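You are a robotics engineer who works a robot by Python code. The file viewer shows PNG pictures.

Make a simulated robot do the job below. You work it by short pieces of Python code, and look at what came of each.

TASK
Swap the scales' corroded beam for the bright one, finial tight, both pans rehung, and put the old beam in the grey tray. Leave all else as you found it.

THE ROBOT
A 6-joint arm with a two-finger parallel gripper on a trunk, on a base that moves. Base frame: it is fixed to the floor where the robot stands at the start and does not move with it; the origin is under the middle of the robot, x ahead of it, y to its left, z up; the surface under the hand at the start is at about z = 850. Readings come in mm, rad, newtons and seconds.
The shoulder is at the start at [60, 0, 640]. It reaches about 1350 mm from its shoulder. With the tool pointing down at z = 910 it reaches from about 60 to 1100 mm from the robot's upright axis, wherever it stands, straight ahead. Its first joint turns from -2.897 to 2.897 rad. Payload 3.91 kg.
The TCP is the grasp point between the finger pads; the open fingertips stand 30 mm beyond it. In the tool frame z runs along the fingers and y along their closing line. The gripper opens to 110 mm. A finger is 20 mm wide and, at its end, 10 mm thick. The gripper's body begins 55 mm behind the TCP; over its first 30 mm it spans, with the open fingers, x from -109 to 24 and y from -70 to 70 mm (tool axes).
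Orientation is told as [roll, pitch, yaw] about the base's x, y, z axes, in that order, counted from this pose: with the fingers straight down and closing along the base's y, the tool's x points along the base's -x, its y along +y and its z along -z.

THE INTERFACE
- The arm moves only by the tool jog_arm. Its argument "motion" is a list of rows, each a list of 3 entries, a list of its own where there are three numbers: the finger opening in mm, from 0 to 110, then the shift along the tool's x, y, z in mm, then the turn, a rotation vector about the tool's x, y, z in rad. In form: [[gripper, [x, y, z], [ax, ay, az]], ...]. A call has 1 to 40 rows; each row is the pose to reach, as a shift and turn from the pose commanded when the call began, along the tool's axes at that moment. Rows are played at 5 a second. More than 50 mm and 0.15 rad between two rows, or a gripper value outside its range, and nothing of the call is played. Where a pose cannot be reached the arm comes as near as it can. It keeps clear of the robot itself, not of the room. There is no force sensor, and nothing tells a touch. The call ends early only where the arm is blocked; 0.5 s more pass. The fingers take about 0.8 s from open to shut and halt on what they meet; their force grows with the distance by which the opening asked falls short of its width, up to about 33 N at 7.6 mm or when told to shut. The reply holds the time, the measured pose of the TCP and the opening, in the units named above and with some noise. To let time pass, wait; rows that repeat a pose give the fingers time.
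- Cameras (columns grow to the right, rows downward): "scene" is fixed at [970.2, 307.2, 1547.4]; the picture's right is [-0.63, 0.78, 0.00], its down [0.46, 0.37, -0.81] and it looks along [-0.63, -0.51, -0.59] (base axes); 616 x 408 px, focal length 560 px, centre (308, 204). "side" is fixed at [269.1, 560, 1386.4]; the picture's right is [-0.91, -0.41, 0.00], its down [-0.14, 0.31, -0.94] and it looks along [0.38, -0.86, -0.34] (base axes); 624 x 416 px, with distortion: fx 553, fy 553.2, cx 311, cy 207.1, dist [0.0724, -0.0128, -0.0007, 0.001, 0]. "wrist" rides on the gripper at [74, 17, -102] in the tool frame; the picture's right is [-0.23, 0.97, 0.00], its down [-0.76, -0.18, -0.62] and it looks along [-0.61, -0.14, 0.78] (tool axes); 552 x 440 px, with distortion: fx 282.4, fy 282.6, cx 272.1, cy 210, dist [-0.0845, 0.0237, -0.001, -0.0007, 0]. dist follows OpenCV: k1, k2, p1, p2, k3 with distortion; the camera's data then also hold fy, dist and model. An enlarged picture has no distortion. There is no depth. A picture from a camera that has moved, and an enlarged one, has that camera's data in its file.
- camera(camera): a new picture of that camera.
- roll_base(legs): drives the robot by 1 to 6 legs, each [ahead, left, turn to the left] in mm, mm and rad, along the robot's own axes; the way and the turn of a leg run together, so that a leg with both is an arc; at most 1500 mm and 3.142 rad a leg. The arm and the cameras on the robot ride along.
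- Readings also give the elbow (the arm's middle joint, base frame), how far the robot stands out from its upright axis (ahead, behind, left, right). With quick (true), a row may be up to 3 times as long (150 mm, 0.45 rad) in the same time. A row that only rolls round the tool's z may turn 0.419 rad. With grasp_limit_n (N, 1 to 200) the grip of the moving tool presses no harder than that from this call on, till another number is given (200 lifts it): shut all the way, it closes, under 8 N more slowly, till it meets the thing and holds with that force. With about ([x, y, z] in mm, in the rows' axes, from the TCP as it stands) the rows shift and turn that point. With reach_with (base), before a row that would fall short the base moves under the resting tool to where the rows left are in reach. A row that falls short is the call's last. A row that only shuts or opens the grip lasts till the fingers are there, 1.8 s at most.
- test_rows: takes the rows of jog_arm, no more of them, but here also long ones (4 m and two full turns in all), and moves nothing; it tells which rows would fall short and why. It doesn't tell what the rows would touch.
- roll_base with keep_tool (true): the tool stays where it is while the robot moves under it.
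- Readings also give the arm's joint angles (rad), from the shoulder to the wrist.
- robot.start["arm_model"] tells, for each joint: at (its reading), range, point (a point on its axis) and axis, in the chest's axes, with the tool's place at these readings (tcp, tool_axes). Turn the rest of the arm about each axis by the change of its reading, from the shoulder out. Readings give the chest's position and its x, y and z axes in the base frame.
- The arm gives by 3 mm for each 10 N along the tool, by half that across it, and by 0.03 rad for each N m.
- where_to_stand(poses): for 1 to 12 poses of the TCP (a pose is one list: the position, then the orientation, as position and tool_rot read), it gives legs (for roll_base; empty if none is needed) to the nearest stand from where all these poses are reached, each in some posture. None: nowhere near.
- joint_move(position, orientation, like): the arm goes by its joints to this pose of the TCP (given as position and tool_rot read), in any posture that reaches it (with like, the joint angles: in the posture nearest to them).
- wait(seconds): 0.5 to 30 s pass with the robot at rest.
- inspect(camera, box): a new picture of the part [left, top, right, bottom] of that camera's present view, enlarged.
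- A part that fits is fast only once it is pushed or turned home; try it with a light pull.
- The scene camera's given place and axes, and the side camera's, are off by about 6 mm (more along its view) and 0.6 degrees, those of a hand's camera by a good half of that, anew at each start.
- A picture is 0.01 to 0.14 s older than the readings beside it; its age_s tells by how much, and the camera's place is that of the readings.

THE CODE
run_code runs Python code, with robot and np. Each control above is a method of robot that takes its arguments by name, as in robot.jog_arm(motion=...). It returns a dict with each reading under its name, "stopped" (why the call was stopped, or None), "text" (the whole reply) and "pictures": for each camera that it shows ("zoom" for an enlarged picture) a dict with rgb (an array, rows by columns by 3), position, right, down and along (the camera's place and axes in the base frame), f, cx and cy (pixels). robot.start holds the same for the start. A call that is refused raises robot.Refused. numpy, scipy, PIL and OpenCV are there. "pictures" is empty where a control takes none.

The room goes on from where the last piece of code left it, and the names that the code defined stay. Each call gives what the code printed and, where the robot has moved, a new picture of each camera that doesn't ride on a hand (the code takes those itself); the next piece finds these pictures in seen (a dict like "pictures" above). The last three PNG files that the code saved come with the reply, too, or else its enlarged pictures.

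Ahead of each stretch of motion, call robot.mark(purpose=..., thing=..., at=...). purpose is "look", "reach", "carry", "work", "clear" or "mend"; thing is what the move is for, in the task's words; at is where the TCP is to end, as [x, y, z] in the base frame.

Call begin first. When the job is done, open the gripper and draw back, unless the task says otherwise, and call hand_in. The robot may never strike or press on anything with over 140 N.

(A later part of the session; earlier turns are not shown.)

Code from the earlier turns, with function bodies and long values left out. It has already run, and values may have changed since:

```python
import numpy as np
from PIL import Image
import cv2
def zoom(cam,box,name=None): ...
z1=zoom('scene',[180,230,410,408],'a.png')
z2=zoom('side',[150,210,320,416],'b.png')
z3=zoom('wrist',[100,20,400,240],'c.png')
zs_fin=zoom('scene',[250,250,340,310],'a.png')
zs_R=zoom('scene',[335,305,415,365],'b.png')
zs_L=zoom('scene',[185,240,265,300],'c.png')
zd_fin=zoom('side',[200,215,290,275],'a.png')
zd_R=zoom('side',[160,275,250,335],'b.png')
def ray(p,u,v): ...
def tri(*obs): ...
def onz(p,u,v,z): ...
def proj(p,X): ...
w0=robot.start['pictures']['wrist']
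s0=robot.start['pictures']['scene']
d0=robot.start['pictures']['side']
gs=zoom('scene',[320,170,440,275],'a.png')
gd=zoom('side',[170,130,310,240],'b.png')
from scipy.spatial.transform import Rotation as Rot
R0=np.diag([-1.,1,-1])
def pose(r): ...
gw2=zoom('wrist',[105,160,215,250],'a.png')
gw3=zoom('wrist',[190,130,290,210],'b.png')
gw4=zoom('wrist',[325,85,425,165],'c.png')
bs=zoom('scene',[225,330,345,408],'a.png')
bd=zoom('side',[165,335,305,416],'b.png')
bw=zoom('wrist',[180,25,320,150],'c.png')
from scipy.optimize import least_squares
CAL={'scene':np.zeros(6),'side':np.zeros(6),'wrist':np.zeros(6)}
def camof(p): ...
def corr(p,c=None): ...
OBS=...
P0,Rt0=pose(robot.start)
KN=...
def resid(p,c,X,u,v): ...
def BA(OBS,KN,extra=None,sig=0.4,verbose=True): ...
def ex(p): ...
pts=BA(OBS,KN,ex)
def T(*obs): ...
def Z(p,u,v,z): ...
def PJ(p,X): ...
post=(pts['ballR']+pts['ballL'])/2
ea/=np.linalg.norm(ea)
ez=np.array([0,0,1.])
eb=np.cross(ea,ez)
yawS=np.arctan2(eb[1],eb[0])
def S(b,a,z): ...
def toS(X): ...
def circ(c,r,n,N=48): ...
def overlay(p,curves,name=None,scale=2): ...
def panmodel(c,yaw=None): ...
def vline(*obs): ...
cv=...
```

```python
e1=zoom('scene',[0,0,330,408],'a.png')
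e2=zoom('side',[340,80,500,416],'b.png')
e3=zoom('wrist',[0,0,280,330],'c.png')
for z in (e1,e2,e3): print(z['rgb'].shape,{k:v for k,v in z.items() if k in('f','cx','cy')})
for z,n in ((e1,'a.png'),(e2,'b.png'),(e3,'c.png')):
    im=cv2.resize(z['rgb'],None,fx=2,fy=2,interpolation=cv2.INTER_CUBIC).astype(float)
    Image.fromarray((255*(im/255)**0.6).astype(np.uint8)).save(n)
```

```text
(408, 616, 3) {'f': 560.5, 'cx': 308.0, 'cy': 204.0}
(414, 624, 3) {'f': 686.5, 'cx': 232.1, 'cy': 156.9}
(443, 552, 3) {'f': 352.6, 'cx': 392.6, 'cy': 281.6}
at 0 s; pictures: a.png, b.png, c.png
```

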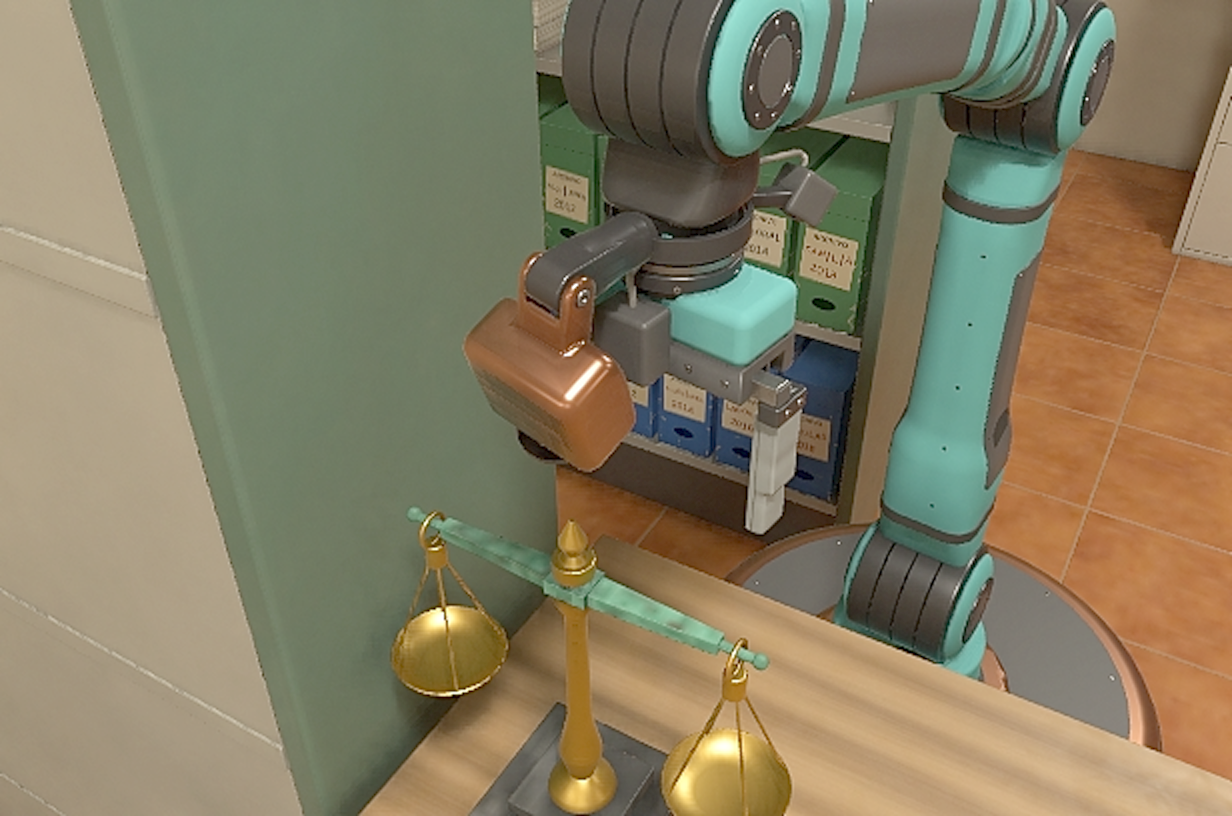

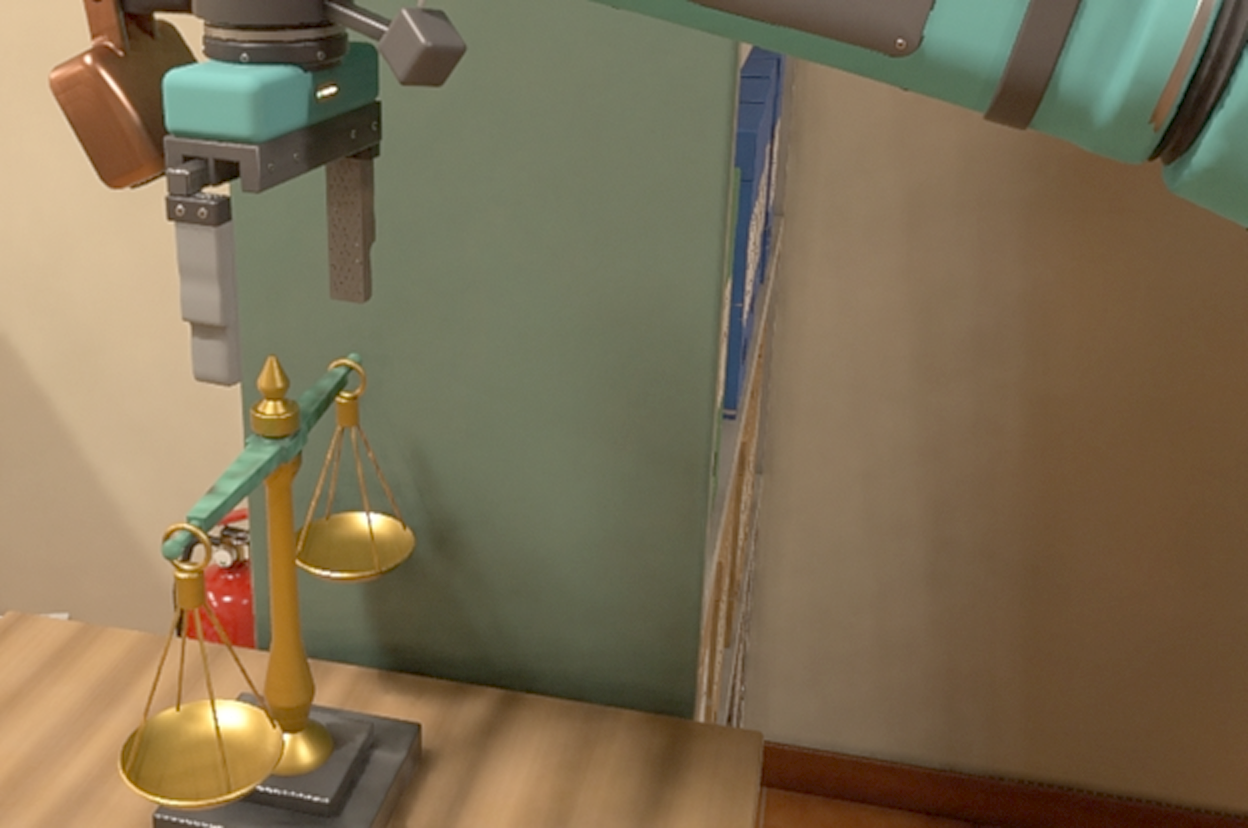

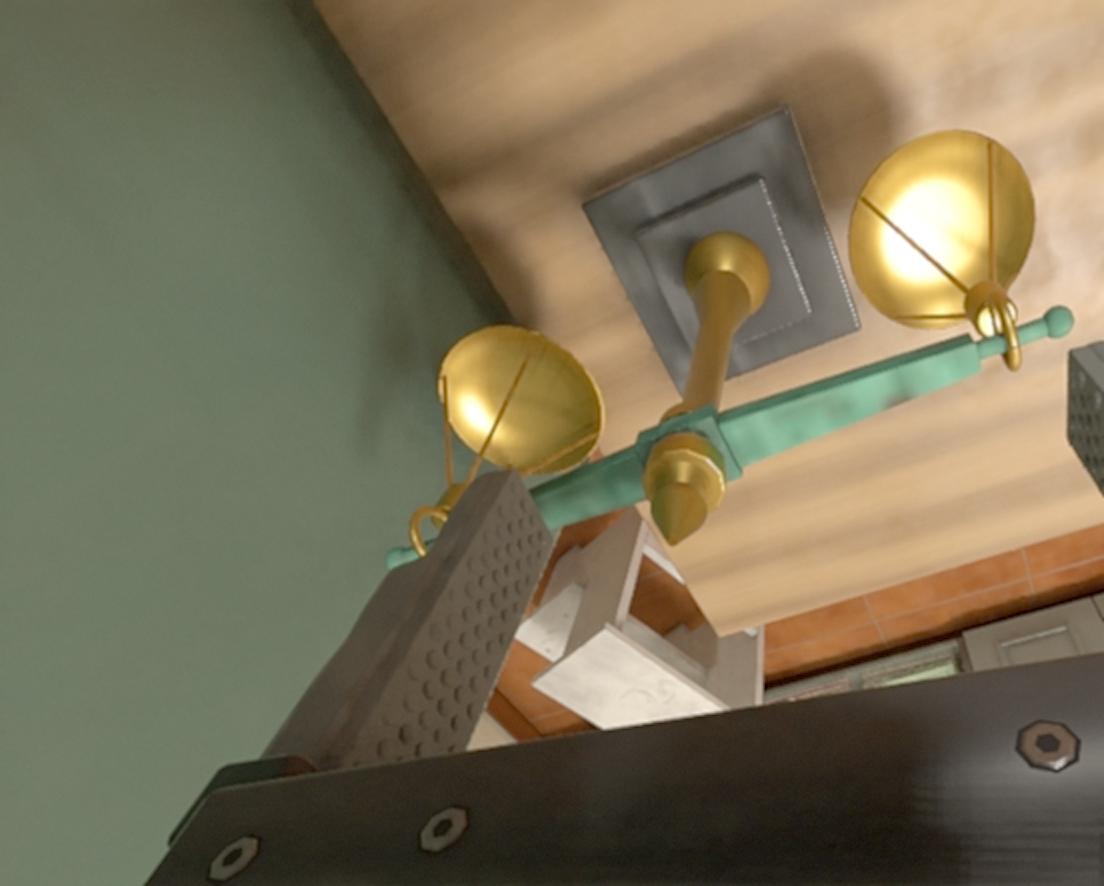

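```python
def h(p,u,v): return (p,(u+0.5)/2-0.5,(v+0.5)/2-0.5)
for nm,o in dict(near=[h(e1,533,10),h(e1,557,530),h(e2,738,45),h(e2,695,715)],
   far_sil_side_wrist=[h(e2,240,200),h(e2,257,645),h(e3,556,535),h(e3,469,745)],
   far_crease=[h(e1,120,20),h(e1,330,790),h(e2,240,200),h(e2,257,645)]).items():
    x=vline(*o);print(nm,x.round(1),toS([*x,0]))
e4=zoom('scene',[100,300,220,408]);e5=zoom('scene',[20,0,140,108]);e6=zoom('scene',[240,180,340,310])
for z,n in ((e4,'a.png'),(e5,'b.png'),(e6,'c.png')):
    im=cv2.GaussianBlur(z['rgb'],(0,0),1.2).astype(float)
    Image.fromarray(np.clip(255*(im/140)**0.9,0,255).astype(np.uint8)).save(n)
```

```text
near [ 443.2 -196. ] [-212.4 -158.2    0. ]
far_sil_side_wrist [ 736.7 -141.4] [  86.  -147.9    0. ]
far_crease [ 739.8 -145.9] [  88.4 -152.9    0. ]
at 0 s; pictures: a.png, b.png, c.png
```

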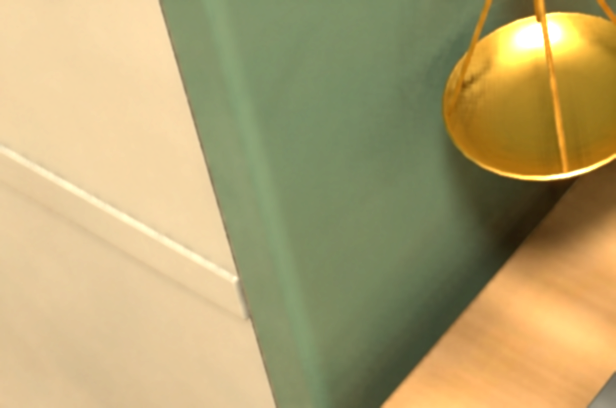

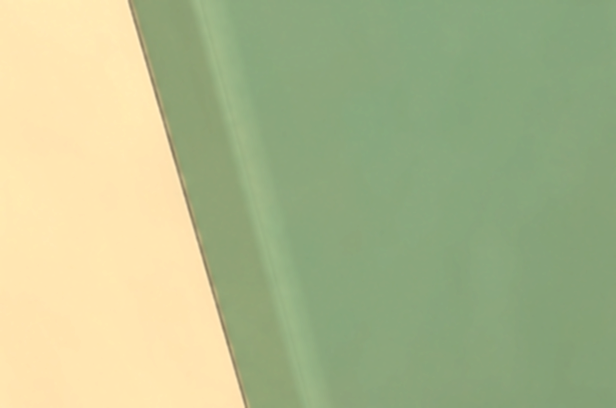

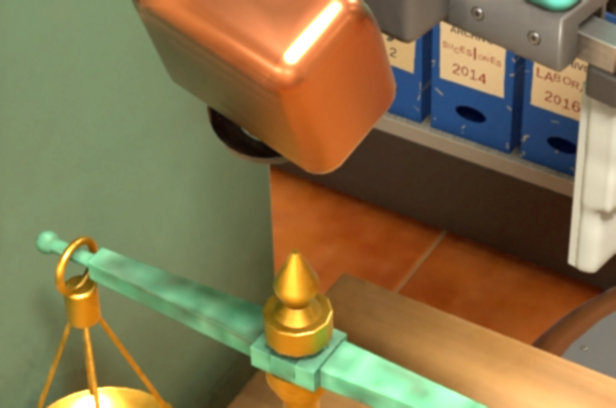

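```python
hs=zoom('scene',[215,60,435,270]);hd=zoom('side',[125,30,335,240])
def box(lo,hi,Rm=np.eye(3),t=np.zeros(3)):
    c=np.array([[x,y,z] for x in(lo[0],hi[0]) for y in(lo[1],hi[1]) for z in(lo[2],hi[2])],float)
    order=[0,1,3,2,0,4,5,7,6,4,5,1,3,7,6,2]
    return (c[order]@Rm.T)+t
def inT(c,P,R): return P+np.atleast_2d(c)@R.T
def Ry(a): return Rot.from_rotvec([0,a,0]).as_matrix()
cv=[box((-16,-58,-75),(16,58,-55)),box((-24,-45,-105),(24,45,-75)),box((-25,-35,-30),(25,35,30),Ry(0.5),np.array([-85,0,-85])),box((-13,-13,-13),(13,13,13),Ry(-0.66),np.array([82,19,-112]))]
cv=[inT(c,P0,Rt0) for c in cv]
overlay(hs,cv,'a.png');overlay(hd,cv,'b.png');
```

```text
at 0 s; pictures: a.png, b.png
```

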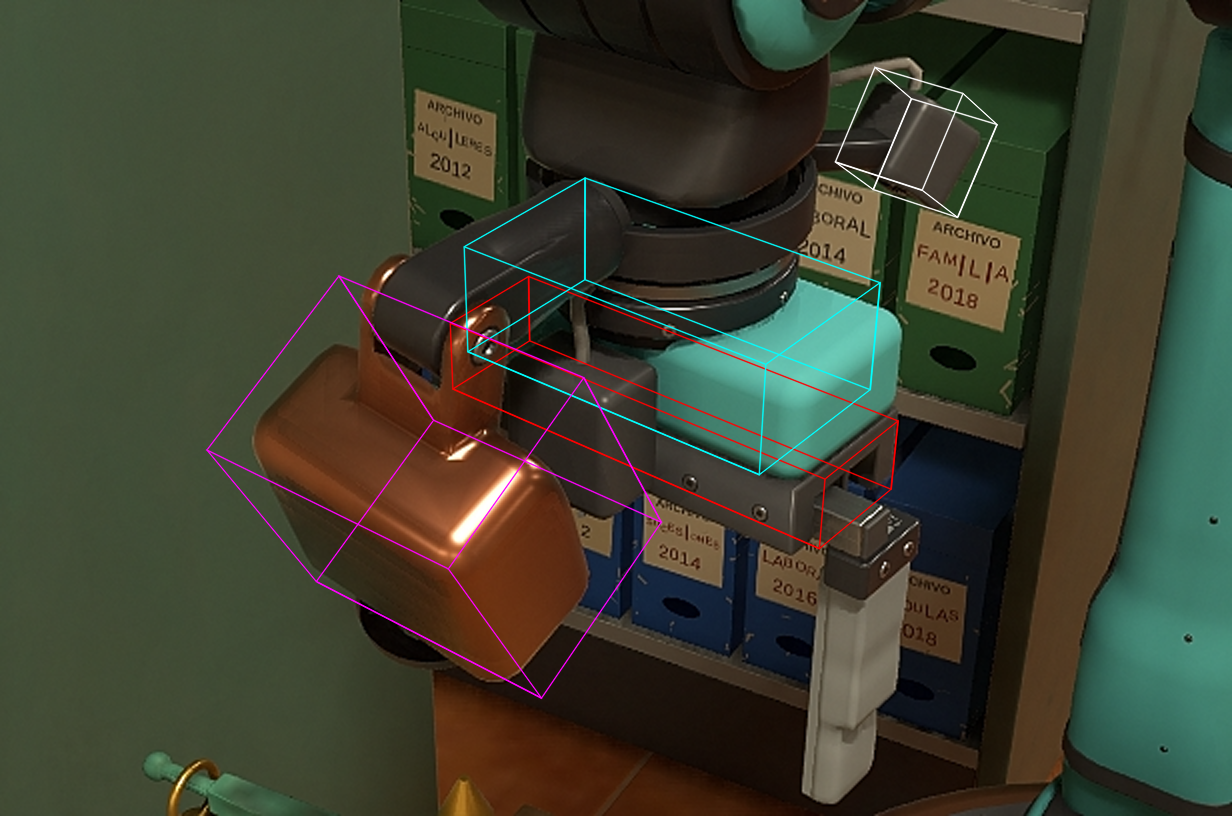

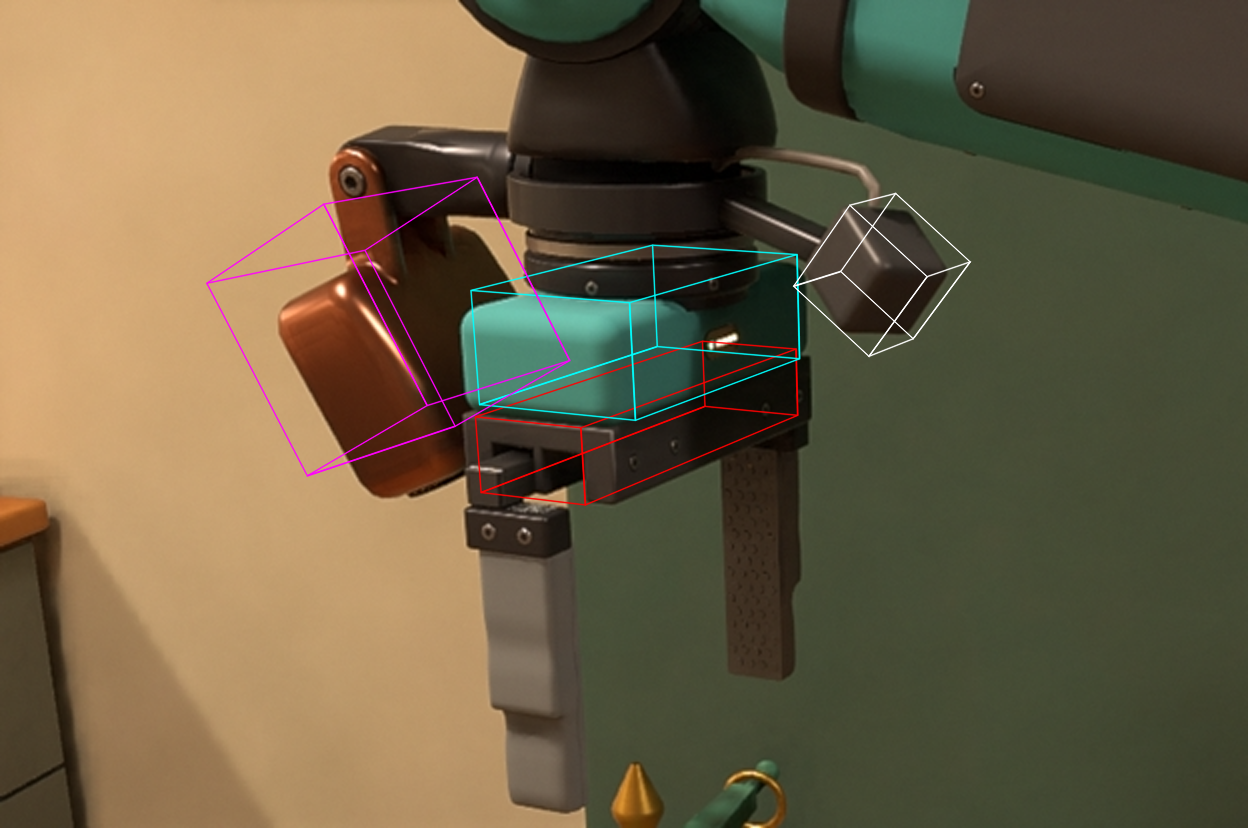

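```python
def toT(X,P=P0,R=Rt0): return (R.T@(np.array(X)-P)).round(1)
for n,o in dict(cu_topout=[h(hs,452,548),h(hd,287,320)],cu_botout=[h(hs,490,678),h(hd,380,492)],cu_topin=[h(hs,530,462),h(hd,338,283)],
  screw=[h(hs,490,342),h(hd,351,180)],rail_top_px=[h(hs,897,415),h(hd,613,430)],rail_top_mx=[h(hs,797,485),h(hd,464,414)],
  fs1=[h(hs,884,569),h(hd,488,531)],fs2=[h(hs,908,549),h(hd,524,536)],step=[h(hs,850,728),h(hd,497,708)]).items():
    X,e=T(*o);print(n,toT(X),e)
cv=[box((-21,-55,-75),(21,55,-55)),box((-24,-54,-103),(24,54,-75)),box((-19,-37,-27),(19,37,27),Ry(0.5),np.array([-82,0,-73])),box((-11,-11,-11),(11,11,11),Rot.from_rotvec([0,0,.228]).as_matrix()@Ry(-0.67),np.array([81,19,-111])),box((-10,55,-45),(10,69,8)),box((-10,55,8),(10,65,30))]
cv=[inT(c,P0,Rt0) for c in cv]
overlay(hs,cv,'a.png');overlay(hd,cv,'b.png');
```

```text
cu_topout [-105.1   21.5  -88.3] [0.6, 0.6]
cu_botout [-85.1  13.3 -37.1] [0.5, 0.5]
cu_topin [ -83.1   24.9 -100.5] [0.4, 0.4]
screw [ -83.6   15.  -127.3] [0.0, 0.0]
rail_top_px [ 22.3  53.9 -73.1] [1.1, 1.1]
rail_top_mx [-22.   54.3 -74.6] [0.2, 0.2]
fs1 [ -5.6  70.3 -48.6] [0.1, 0.1]
fs2 [  5.2  70.3 -48.5] [0.2, 0.2]
step [-9.2 67.2  0.9] [0.1, 0.1]
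at 0 s; pictures: a.png, b.png
```

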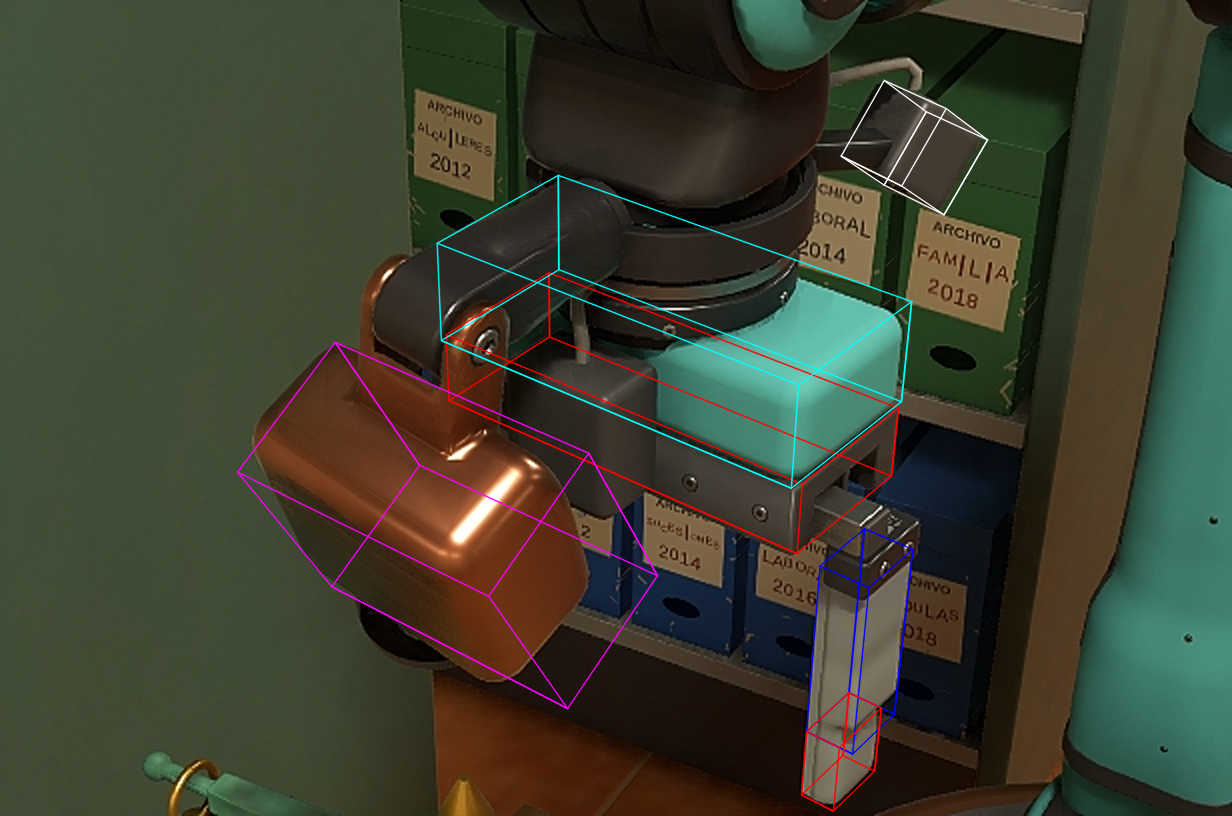

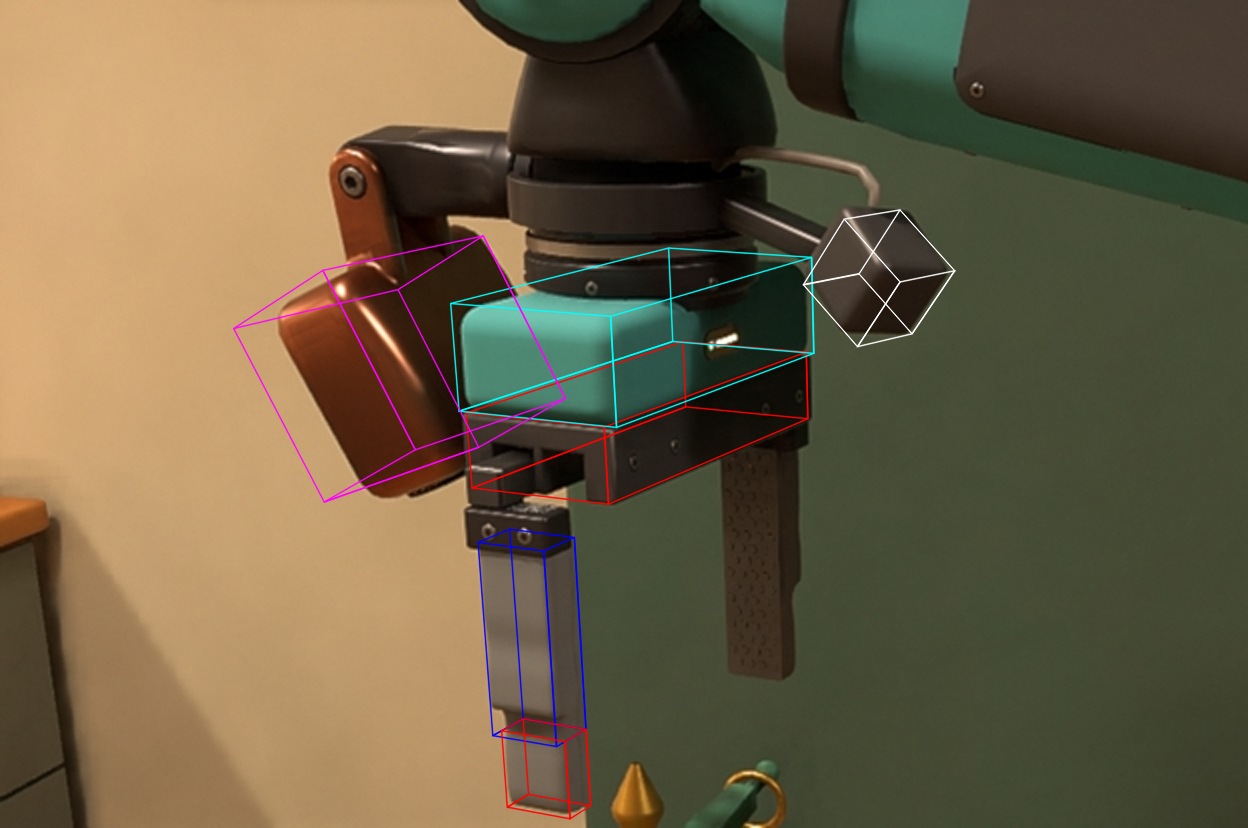

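```python
AM=robot.start['arm_model']
q_at=np.array(AM['at']);qr=np.array(AM['range']);AX=np.array(AM['axis']);PT=np.array(AM['point'])
CH={'p':np.array(robot.start['chest position']),'R':np.array(robot.start['chest axes']).T}
def FK(q,allp=False):
    Rm=np.eye(3);t=np.zeros(3);ps=[];axs=[]
    for i in range(7):
        ps.append(Rm@PT[i]+t);axs.append(Rm@AX[i])
        if i==2: continue
        a=AX[i]/np.linalg.norm(AX[i]);Ri=Rot.from_rotvec(a*(q[i]-q_at[i])).as_matrix()
        t=Rm@(PT[i]-Ri@PT[i])+t;Rm=Rm@Ri
    P=CH['p']+CH['R']@(Rm@np.array(AM['tcp'])+t);R=CH['R']@Rm@np.array(AM['tool_axes']).T
    if allp: return P,R,np.array([CH['p']+CH['R']@p for p in ps]),np.array([CH['R']@a for a in axs])
    return P,R
IDX=[0,1,3,4,5,6]
def IK(P,R,q0):
    q=np.array(q0,float)
    for it in range(60):
        p,r,ps,axs=FK(q,True)
        e=np.concatenate([(P-p)/300,Rot.from_matrix(R@r.T).as_rotvec()])
        if np.linalg.norm(e)<1e-4: break
        J=np.array([np.concatenate([np.cross(axs[i],p-ps[i])/300,axs[i]]) for i in IDX]).T
        dq=J.T@np.linalg.solve(J@J.T+1e-4*np.eye(6),e)
        dq*=min(1,0.3/np.abs(dq).max());q[IDX]+=dq
    return q
print(FK(robot.start['joint angles']))
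def sbox(lo,hi,Rm=np.eye(3),t=np.zeros(3),st=4):
    g=[np.linspace(lo[i],hi[i],max(2,int((hi[i]-lo[i])/st)+1)) for i in range(3)]
    G=np.stack(np.meshgrid(*g,indexing='ij'),-1).reshape(-1,3)
    m=np.any((np.abs(G-np.array(lo))<1e-6)|(np.abs(G-np.array(hi))<1e-6),1)
    return G[m]@Rm.T+t
def scyl(c,ax,r,l,st=6):
    ax=np.array(ax,float);return np.concatenate([circ(np.array(c)+ax*s,r,ax,int(6.3*r/st)+4) for s in np.linspace(-l,l,int(2*l/st)+2)])
BODY={'rail':np.concatenate([sbox((-22,-55,-75),(22,55,-55)),sbox((-24,-54,-103),(24,54,-75)),sbox((-45,-25,-95),(-22,25,-58))]),
 'copper':np.concatenate([sbox((-16,-47,-29),(16,24,30),Ry(0.5),np.array([-82,0,-73])),scyl([-64,-25,-38],Ry(0.5)@[0,0,1],17,6),sbox((-95,-16,-138),(-30,16,-112))]),
 'cam':sbox((-12,-12,-12),(12,12,12),Rot.from_rotvec([0,0,.228]).as_matrix()@Ry(-0.67),np.array([81,19,-111])),
 'wrist':np.concatenate([scyl([0,0,-140],[0,0,1],42,35)]+[circ([0,0,-205+72*np.sin(t)],72*np.cos(t),[0,0,1],40) for t in np.linspace(-1.4,1.4,15)])}
def fingers(g):
    return np.concatenate([sbox((-10,g/2,3),(10,g/2+10,30),st=2)*[1,s,1] for s in(1,-1)]+[sbox((-10,g/2,-55),(10,g/2+15,3),st=2)*[1,s,1] for s in(1,-1)])
def toSa(X): d=X-[post[0],post[1],0];return np.stack([d@eb,d@ea,d[:,2]],1)
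def dbox(Q,lo,hi):
    c=(np.array(lo)+hi)/2;hw=(np.array(hi)-lo)/2;d=np.abs(Q-c)-hw
    return np.linalg.norm(np.maximum(d,0),axis=1)+np.minimum(d.max(1),0)
def dcyl(Q,b,a,r,z0,z1):
    d=np.stack([np.hypot(Q[:,0]-b,Q[:,1]-a)-r,np.abs(Q[:,2]-(z0+z1)/2)-(z1-z0)/2],1)
    return np.linalg.norm(np.maximum(d,0),axis=1)+np.minimum(d.max(1),0)
WALL=-151;TZ=852
ENV={'wall':lambda Q:dbox(Q,(-215,-600,0),(90,WALL,2200)),'table':lambda Q:dbox(Q,(-256,-137,800),(276,900,TZ)),
 'post':lambda Q:np.minimum.reduce([dcyl(Q,0,0,13,1060,1101),dcyl(Q,0,0,9,1100,1130),dcyl(Q,0,0,9.5,880,1060),dcyl(Q,0,0,15,880,960),dbox(Q,(-58,-58,850),(58,58,877)),dbox(Q,(-36,-36,850),(36,36,889))]),
 'beam':lambda Q:np.minimum.reduce([dbox(Q,(-9,-50,1077),(9,50,1086)),dbox(Q,(-6.5,-95,1077.3),(6.5,95,1086)),dbox(Q,(-3,-119,1078.8),(3,119,1084.4)),np.linalg.norm(Q-[0,119,1081.6],axis=1)-4.7,np.linalg.norm(Q-[0,-119,1081.6],axis=1)-4.7])}
def clear(P,R,g,env=None):
    out={}
    parts=dict(BODY);parts['fing']=fingers(g)
    for n,pp in parts.items():
        Q=toSa(P+pp@R.T)
        for e,f in (env or ENV).items(): out[n+'-'+e]=round(float(f(Q).min()),1)
    return dict(sorted(out.items(),key=lambda t:t[1]))
def sideR(phi,th,flip=True):
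    phi,th=np.radians(phi),np.radians(th)
    hd_=np.cos(phi)*eb-np.sin(phi)*ea
    z=np.cos(th)*hd_-np.sin(th)*ez; x=np.sin(th)*hd_+np.cos(th)*ez
    if not flip: x=-x
    return np.array([x,np.cross(z,x),z]).T
def tilt(tau): return Rot.from_rotvec(eb*np.radians(tau)).as_matrix()
print('tilt moves dish toward +a:',(tilt(12)@-ez)@ea)
for phi in (25,30,35,40):
  for th in (5,10,15,20):
    R=sideR(phi,th);off=-ez*19.0-R[:,2]*22
    c1=clear(S(0,-104,1075.3)+off,R,26)
    Tt=tilt(13);c2=clear(S(0,-129,1081.6)+Tt@off,Tt@R,14)
    print(phi,th,list(c1.items())[:3],list(c2.items())[:3])
```

```text
(array([ 589.95764513,   33.07247644, 1188.88354909]), array([[-1.00001145e+00, -1.15975421e-04,  1.52993900e-03],
       [-1.16149364e-04,  1.00000000e+00,  5.72145277e-05],
       [-1.52994564e-03,  5.66064300e-05, -1.00001146e+00]]))
tilt moves dish toward +a: 0.20791169081775934
25 5 [('fing-beam', 9.2), ('fing-wall', 22.4), ('rail-wall', 28.8)] [('fing-beam', 0.6), ('rail-wall', 2.1), ('fing-wall', 5.5)]
25 10 [('fing-beam', 7.2), ('fing-wall', 22.1), ('rail-wall', 27.6)] [('rail-wall', -0.5), ('fing-beam', -0.4), ('fing-wall', 5.4)]
25 15 [('fing-beam', 5.0), ('fing-wall', 21.8), ('rail-wall', 26.2)] [('rail-wall', -3.3), ('fing-beam', -1.3), ('fing-wall', 5.3)]
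25 20 [('fing-beam', 2.8), ('fing-wall', 21.5), ('rail-wall', 24.6)] [('rail-wall', -6.2), ('fing-beam', -2.0), ('cam-wall', 4.3)]
30 5 [('fing-beam', 8.9), ('fing-wall', 22.7), ('rail-beam', 28.3)] [('fing-beam', 0.3), ('fing-wall', 5.5), ('rail-wall', 9.9)]
30 10 [('fing-beam', 6.5), ('fing-wall', 22.3), ('rail-beam', 26.4)] [('fing-beam', -0.6), ('fing-wall', 5.3), ('rail-wall', 7.1)]
30 15 [('fing-beam', 4.1), ('fing-wall', 21.9), ('rail-beam', 25.1)] [('fing-beam', -1.3), ('rail-wall', 4.1), ('fing-wall', 5.2)]
30 20 [('fing-beam', 1.7), ('fing-wall', 21.6), ('rail-beam', 24.0)] [('fing-beam', -2.4), ('rail-wall', 0.9), ('fing-wall', 5.1)]
35 5 [('fing-beam', 8.5), ('rail-beam', 20.7), ('rail-post', 20.8)] [('fing-beam', -0.8), ('fing-wall', 5.7), ('rail-wall', 17.7)]
35 10 [('fing-beam', 5.9), ('rail-beam', 19.1), ('rail-post', 19.6)] [('fing-beam', -1.7), ('fing-wall', 5.4), ('rail-wall', 14.7)]
35 15 [('fing-beam', 3.1), ('rail-beam', 17.8), ('rail-post', 18.5)] [('fing-beam', -2.3), ('fing-wall', 5.2), ('rail-wall', 11.5)]
35 20 [('fing-beam', 0.3), ('rail-beam', 17.0), ('rail-post', 17.8)] [('fing-beam', -2.5), ('fing-wall', 5.1), ('rail-wall', 8.0)]
40 5 [('fing-beam', 8.1), ('rail-post', 12.9), ('rail-beam', 12.9)] [('fing-beam', -2.0), ('fing-wall', 6.0), ('rail-beam', 14.7)]
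40 10 [('fing-beam', 5.1), ('rail-beam', 11.4), ('rail-post', 12.2)] [('fing-beam', -2.6), ('fing-wall', 5.7), ('rail-beam', 15.1)]
40 15 [('fing-beam', 2.0), ('rail-beam', 10.5), ('rail-post', 11.7)] [('fing-beam', -2.6), ('fing-wall', 5.4), ('rail-beam', 15.9)]
40 20 [('fing-beam', -0.5), ('rail-beam', 9.8), ('rail-post', 11.7)] [('fing-beam', -2.4), ('fing-wall', 5.2), ('rail-wall', 15.3)]
at 0 s; pictures: none, as the robot has not moved
```

```python
from scipy.spatial.transform import Slerp
def downR(yaw): return Rot.from_rotvec([0,0,np.radians(yaw)]).as_matrix()@R0
def interp(P1,R1,P2,R2,n):
    sl=Slerp([0,1],Rot.from_matrix([R1,R2]))
    return [(P1+(P2-P1)*t,sl(t).as_matrix()) for t in np.linspace(0,1,n+1)[1:]]
def track(path,q,show=1):
    out=[]
    for i,(P,R) in enumerate(path):
        q=IK(P,R,q);out.append(q)
        if show and (i%show==0 or i==len(path)-1):
            lim=min(min(q[j]-qr[j][0],qr[j][1]-q[j]) for j in IDX)
            print(i,P.round(0),q.round(2),'lim',round(lim,2),'elbow',FK(q,True)[2][3].round(0))
    return out
q0=np.array(robot.start['joint angles'])
Rs=sideR(35,10);off=-ez*20-Rs[:,2]*23
Pn=S(0,105,1075.3)+off;Pf=S(0,-104,1075.3)+off
for sgn,y in ((1,90),(-1,-100)):
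    W1=np.array([540,160,1170.]);Ra=downR(y)
    path=interp(P0,Rt0,W1,Ra,8)+interp(W1,Ra,Pn-Rs[:,2]*50,Rs,12)+interp(Pn-Rs[:,2]*50,Rs,Pn,Rs,2)+interp(Pn,Rs,Pf,Rs,2)
    qs=track(path,q0,2);print()
```

```text
0 [ 587.   49. 1187.] [-0.09 -0.07  0.    1.43 -0.    1.78 -0.1 ] lim 0.23 elbow [  64.   -0. 1233.]
2 [ 573.   81. 1182.] [-0.16 -0.09  0.    1.46 -0.    1.77 -0.43] lim 0.23 elbow [ 5.300e+01 -1.000e+00  1.233e+03]
4 [ 560.  112. 1177.] [-0.22 -0.1   0.    1.48 -0.    1.76 -0.76] lim 0.24 elbow [  45.   -4. 1233.]
6 [ 547.  144. 1172.] [-0.29 -0.11  0.    1.5  -0.    1.75 -1.09] lim 0.25 elbow [  39.   -7. 1233.]
8 [ 541.  157. 1161.] [-0.36 -0.13  0.    1.54 -0.12  1.7  -1.3 ] lim 0.31 elbow [  29.  -12. 1232.]
10 [ 542.  152. 1144.] [-0.45 -0.17  0.    1.63 -0.35  1.59 -1.38] lim 0.41 elbow [  11.  -24. 1231.]
12 [ 544.  147. 1127.] [-0.52 -0.21  0.    1.74 -0.59  1.47 -1.43] lim 0.53 elbow [  -8.  -39. 1228.]
14 [ 546.  141. 1110.] [-0.58 -0.25  0.    1.87 -0.83  1.35 -1.44] lim 0.66 elbow [ -27.  -57. 1224.]
16 [ 547.  136. 1093.] [-0.62 -0.3   0.    2.   -1.09  1.23 -1.43] lim 0.57 elbow [ -45.  -75. 1219.]
18 [ 549.  131. 1076.] [-0.62 -0.33  0.    2.14 -1.37  1.11 -1.38] lim 0.43 elbow [ -62.  -88. 1214.]
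20 [ 572.  117. 1064.] [-0.56 -0.33  0.    2.19 -1.55  1.   -1.33] lim 0.37 elbow [ -64.  -78. 1215.]
22 [ 609.    3. 1059.] [-0.25 -0.34  0.    2.21 -1.66  0.7  -1.31] lim 0.35 elbow [ -92.  -39. 1212.]
23 [ 625. -101. 1059.] [ 0.03 -0.34  0.    2.21 -1.81  0.44 -1.23] lim 0.36 elbow [ -92.    4. 1214.]

0 [ 587.   49. 1187.] [-0.09 -0.07  0.    1.43 -0.    1.78  0.31] lim 0.22 elbow [  64.   -0. 1233.]
2 [ 573.   81. 1182.] [-0.16 -0.09  0.    1.46  0.    1.77  0.81] lim 0.23 elbow [ 5.300e+01 -1.000e+00  1.233e+03]
4 [ 560.  112. 1177.] [-0.22 -0.1   0.    1.48  0.    1.76  1.31] lim 0.24 elbow [  45.   -4. 1233.]
6 [ 547.  144. 1172.] [-0.29 -0.11  0.    1.5   0.    1.75  1.82] lim 0.25 elbow [  39.   -7. 1233.]
8 [ 541.  157. 1161.] [-0.31 -0.17  0.    1.58  0.01  1.6   2.18] lim 0.41 elbow [   9.  -17. 1231.]
10 [ 542.  152. 1144.] [-0.31 -0.26  0.    1.72 -0.01  1.3   2.44] lim 0.56 elbow [ -45.  -34. 1223.]
12 [ 544.  147. 1127.] [-0.34 -0.35  0.    1.86 -0.15  1.    2.78] lim 0.22 elbow [ -90.  -54. 1212.]
14 [ 546.  141. 1110.] [-0.41 -0.41  0.    1.99 -0.47  0.77  3.31] lim -0.31 elbow [-116.  -77. 1202.]
16 [ 547.  136. 1093.] [-0.5  -0.42  0.    2.1  -1.    0.73  4.05] lim -1.05 elbow [-116.  -96. 1199.]
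18 [ 549.  131. 1076.] [-0.58 -0.39  0.    2.18 -1.41  0.91  4.69] lim -1.69 elbow [ -91. -100. 1205.]
20 [ 572.  117. 1064.] [-0.56 -0.33  0.    2.19 -1.55  1.    4.95] lim -1.95 elbow [ -64.  -78. 1215.]
22 [ 609.    3. 1059.] [-0.25 -0.34  0.    2.21 -1.66  0.7   4.97] lim -1.97 elbow [ -92.  -39. 1212.]
23 [ 625. -101. 1059.] [ 0.03 -0.34  0.    2.21 -1.81  0.44  5.05] lim -2.05 elbow [ -92.    4. 1214.]
at 0 s; pictures: none, as the robot has not moved
```

```python
CMD={'P':P0.copy(),'R':Rt0.copy(),'g':110.}
LAST={'r':robot.start}
LOG=[]
def plan(wps,v=40,w=0.13,blend=0.0,ease=True,start=None):
    """wps: list of (P,R,g); smooth rows through them"""
    P,R,g=start or (CMD['P'],CMD['R'],CMD['g'])
    K=[(np.array(P,float),R,g)]+[(np.array(a,float),b,c) for a,b,c in wps]
    L=[max(np.linalg.norm(K[i+1][0]-K[i][0])/v,Rot.from_matrix(K[i][1].T@K[i+1][1]).magnitude()/w,1e-3) for i in range(len(K)-1)]
    s=np.concatenate([[0],np.cumsum(L)]);sl=Slerp(s,Rot.from_matrix([k[1] for k in K]));PP=np.array([k[0] for k in K]);G=[k[2] for k in K]
    def at(t):
        t=np.clip(t,0,s[-1]);return np.array([np.interp(t,s,PP[:,j]) for j in range(3)]),sl(t),np.interp(t,s,G)
    n=int(np.ceil(s[-1]+(1.0 if ease else 0)))
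    wt=np.ones(n)
    if ease and n>=3: wt[0]=0.55;wt[-1]=0.45
    ts=np.cumsum(wt)/wt.sum()*s[-1];out=[]
    for t in ts:
        p,r,gg=at(t);bl=min(blend,t,s[-1]-t)
        if bl>1e-6:
            sm=[at(t+d) for d in np.linspace(-bl,bl,7)]
            p=np.mean([a[0] for a in sm],0);r=Rot.concatenate([a[1] for a in sm]).mean()
        out.append((p,r.as_matrix(),float(gg)))
    return out
def rows(path):
    return [[round(float(np.clip(g,0,110)),2),(CMD['R'].T@(P-CMD['P'])).round(3).tolist(),Rot.from_matrix(CMD['R'].T@R).as_rotvec().round(5).tolist()] for P,R,g in path]
def check(path,env=None,skip=()):
    q=np.array(LAST['r']['joint angles']);m={};lim=9;dq=0
    for P,R,g in path:
        q2=IK(P,R,q);dq=max(dq,np.abs(q2-q).max());q=q2;lim=min(lim,min(min(q[j]-qr[j][0],qr[j][1]-q[j]) for j in IDX))
        for k,v in clear(P,R,g,env).items():
            if k not in skip: m[k]=min(m.get(k,1e9),v)
    print('rows',len(path),'joint margin',round(lim,2),'max dq',round(dq,2),'q end',q.round(2),'clear',sorted(m.items(),key=lambda t:t[1])[:5])
def go(path,**kw):
    r=robot.jog_arm(motion=rows(path),**kw)
    CMD['P'],CMD['R'],CMD['g']=path[-1][0].copy(),path[-1][1].copy(),path[-1][2]
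    LAST['r']=r;P,R=pose(r);LOG.append((CMD['P'].copy(),CMD['R'].copy(),P,R))
    print('t',r['time_s'],'stopped',r['stopped'],'pos',r['position'],'err',(P-CMD['P']).round(1),Rot.from_matrix(R@CMD['R'].T).as_rotvec().round(4),'gap',r['finger_gap'],'q',r['joint angles'])
    return r
def cam(c,name=None,s=2):
    p=robot.camera(camera=c)['pictures'][c]
    if name: Image.fromarray(cv2.resize(p['rgb'],None,fx=s,fy=s,interpolation=cv2.INTER_CUBIC)).save(name)
    return p
W1=np.array([545,150,1175.])
path=plan([(W1,downR(90),70)]);check(path)
print(robot.test_rows(motion=rows(path))['text'])
robot.mark(purpose='reach',thing='near pan',at=Pn.round(0).tolist())
r=go(path);print(r['text']);print(list(r['pictures']))
w1=cam('wrist','w.png')
```

```text
rows 14 joint margin 0.22 max dq 0.1 q end [-0.3  -0.11  0.    1.5   0.    1.76 -1.27] clear [('fing-post', 28.8), ('fing-beam', 62.5), ('copper-post', 90.6), ('rail-post', 112.3), ('copper-beam', 124.9)]
every row is in reach
t 4.3 stopped None pos [543.8, 150.1, 1175.4] err [-1.2  0.1  0.4] [ 0.     -0.001   0.0032] gap 70.0 q [-0.304, -0.122, 0.0, 1.504, 0.0, 1.756, -1.272]
time_s: 4.3
position: [543.8, 150.1, 1175.4]
tool_rot: [-0.001, 0.0, 1.574]
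finger_gap: 70.0
joint angles: [-0.304, -0.122, 0.0, 1.504, 0.0, 1.756, -1.272]
elbow: [33.4, -5.2, 1234.2]
joints allow a turn about the tool's z of: [4.189, -1.571]
robot x, y, heading: [-0.2, -2.5, 0.0]
stands out: [599.0, 305.0, 305.0, 305.0]
chest position: [61.1, -0.1, 637.9]
chest axes: [[1.0, 0.0, -0.0022], [0.0, 1.0, -0.0004], [0.0022, 0.0004, 1.0]]
[]
at 4 s; pictures: scene, side, w.png
```

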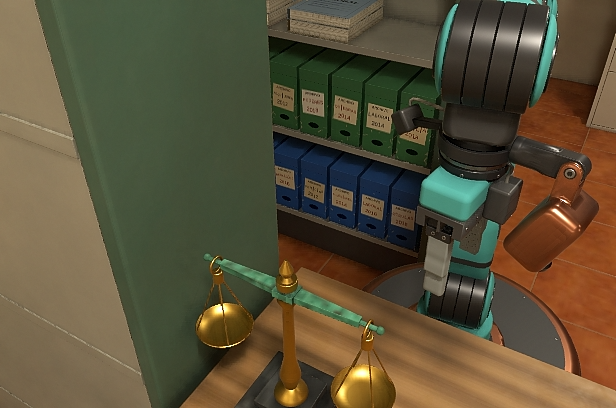

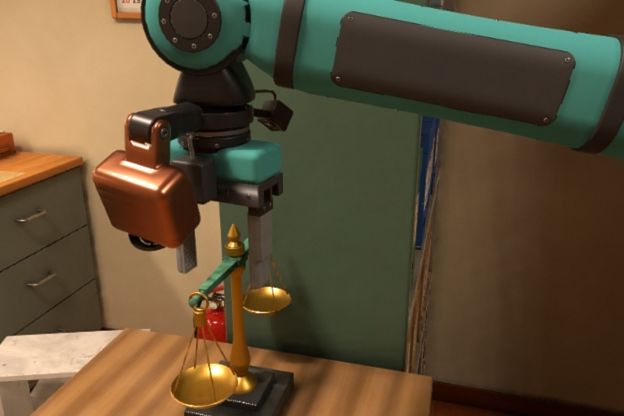

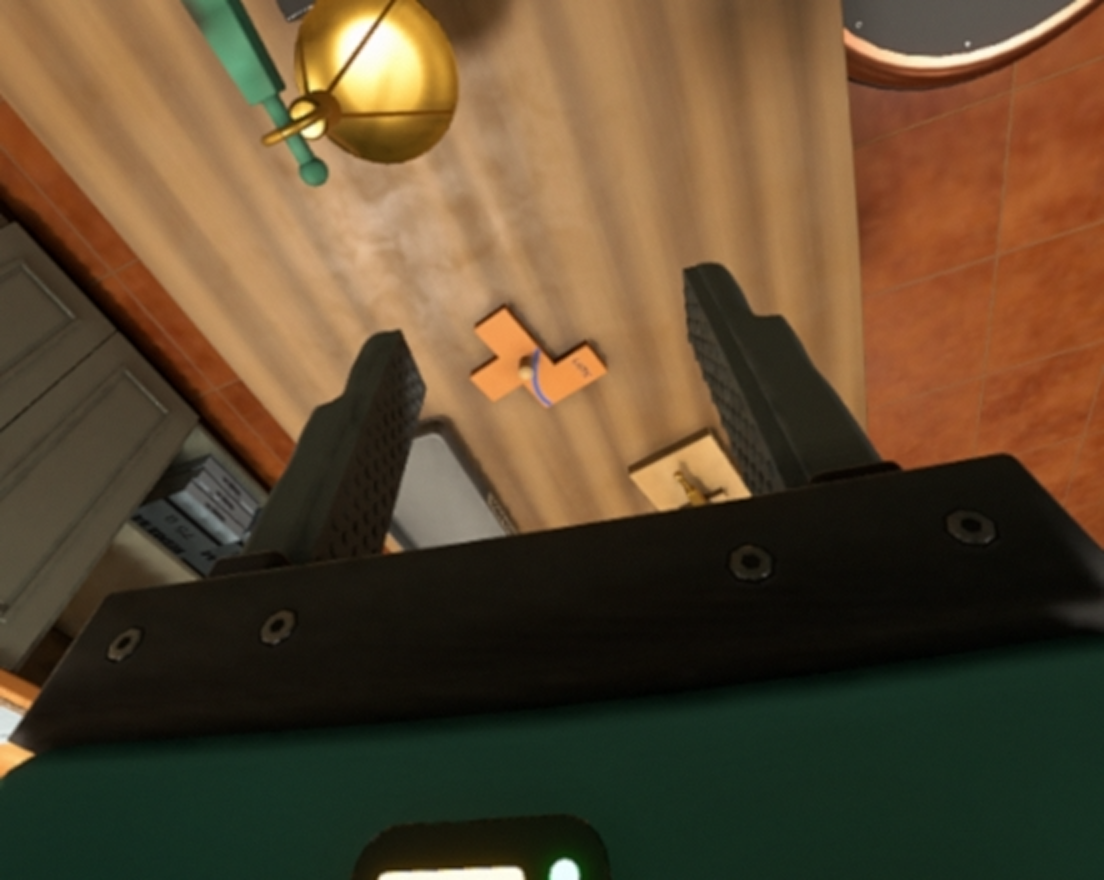

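```python
v1=zoom('wrist',[290,190,410,280],'a.png');v2=zoom('wrist',[180,140,320,280],'b.png');v3=zoom('wrist',[100,10,210,100],'c.png')
for n,(u,v) in dict(board1=(629,469),board2=(711,428),beam=(680,470),tray=(440,420),o1=(505,305),o2=(607,368),o3=(550,407),o4=(471,378),edge1=(845,30),edge2=(867,430)).items():
    X=Z(w1,u/2,v/2,856);print(n,X,toS(X))
```

```text
board1 [531.6 483.5 856. ] [-23.8 500.5 856. ]
board2 [447.9 447.6 856. ] [-111.9  477.5  856. ]
beam [481.1 496.6 856. ] [-71.8 521.  856. ]
tray [696.8 381.3 856. ] [124.4 374.9 856. ]
o1 [605.9 279.9 856. ] [ 19.4 288.1 856. ]
o2 [534.8 358.3 856. ] [-39.3 376.2 856. ]
o3 [592.7 389.1 856. ] [ 22.6 398.1 856. ]
o4 [654.  342.2 856. ] [ 76.2 342.6 856. ]
edge1 [348.  140.1 856. ] [-256.5  188.3  856. ]
edge2 [295.9 485.  856. ] [-256.6  537.1  856. ]
at 4 s; pictures: a.png, b.png, c.png
```

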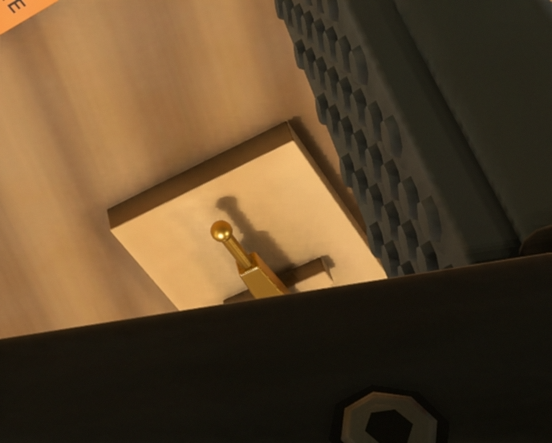

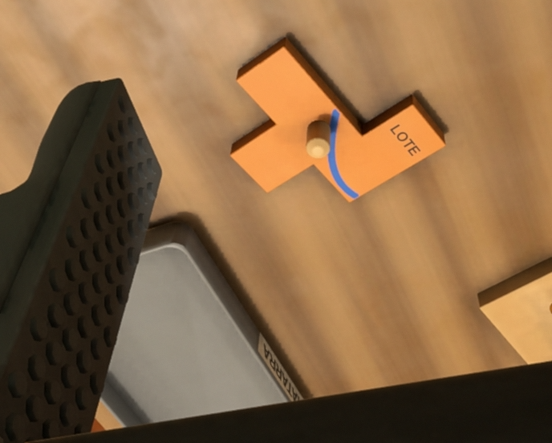

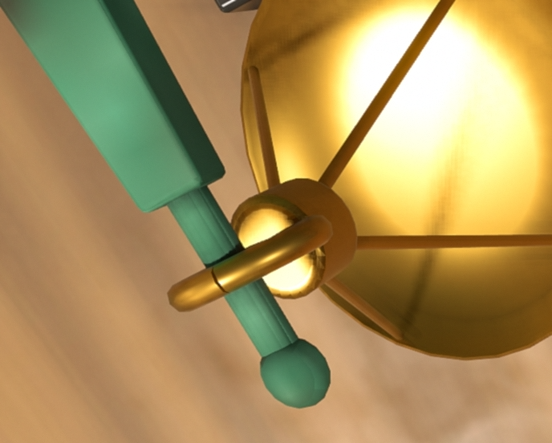

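```python
print('pred ball',PJ(v3,pts['ballR']),'seam',PJ(v3,S(-0.2,105.2,1087.3)))
P1,R1=pose(LAST['r'])
def camT(p,P,R):
    M=np.array([p['right'],p['down'],p['along']]).T
    return (R.T@(p['position']-P)).round(2),Rot.from_matrix(R.T@M).as_rotvec().round(4)
print(camT(w0,P0,Rt0),camT(w1,P1,R1))
g1s=zoom('scene',[390,195,500,305]);g1d=zoom('side',[160,190,300,300])
def fingwire(g,P,R): return [inT(box((-10,s*g/2,3),(10,s*(g/2+10),30)),P,R) for s in(1,-1)]+[inT(box((-22,-55,-75),(22,55,-55)),P,R)]
overlay(g1s,fingwire(70,P1,R1),'a.png');overlay(g1d,fingwire(70,P1,R1),'b.png');overlay(v3,[pts['ballR'],circ(S(0,105,1075.3),10.65,ea),circ(S(0,105,1046.5),7,ez),circ(S(0,105,963),38.5,ez)],'c.png');
```

```text
pred ball [286.19176201 360.9102865 ] seam [209.33714522 267.8169971 ]
(array([  73.8 ,   16.  , -101.47]), array([-0.4803, -0.6018,  1.723 ])) (array([  72.65,   16.23, -100.82]), array([-0.4786, -0.6021,  1.7217]))
at 4 s; pictures: a.png, b.png, c.png
```

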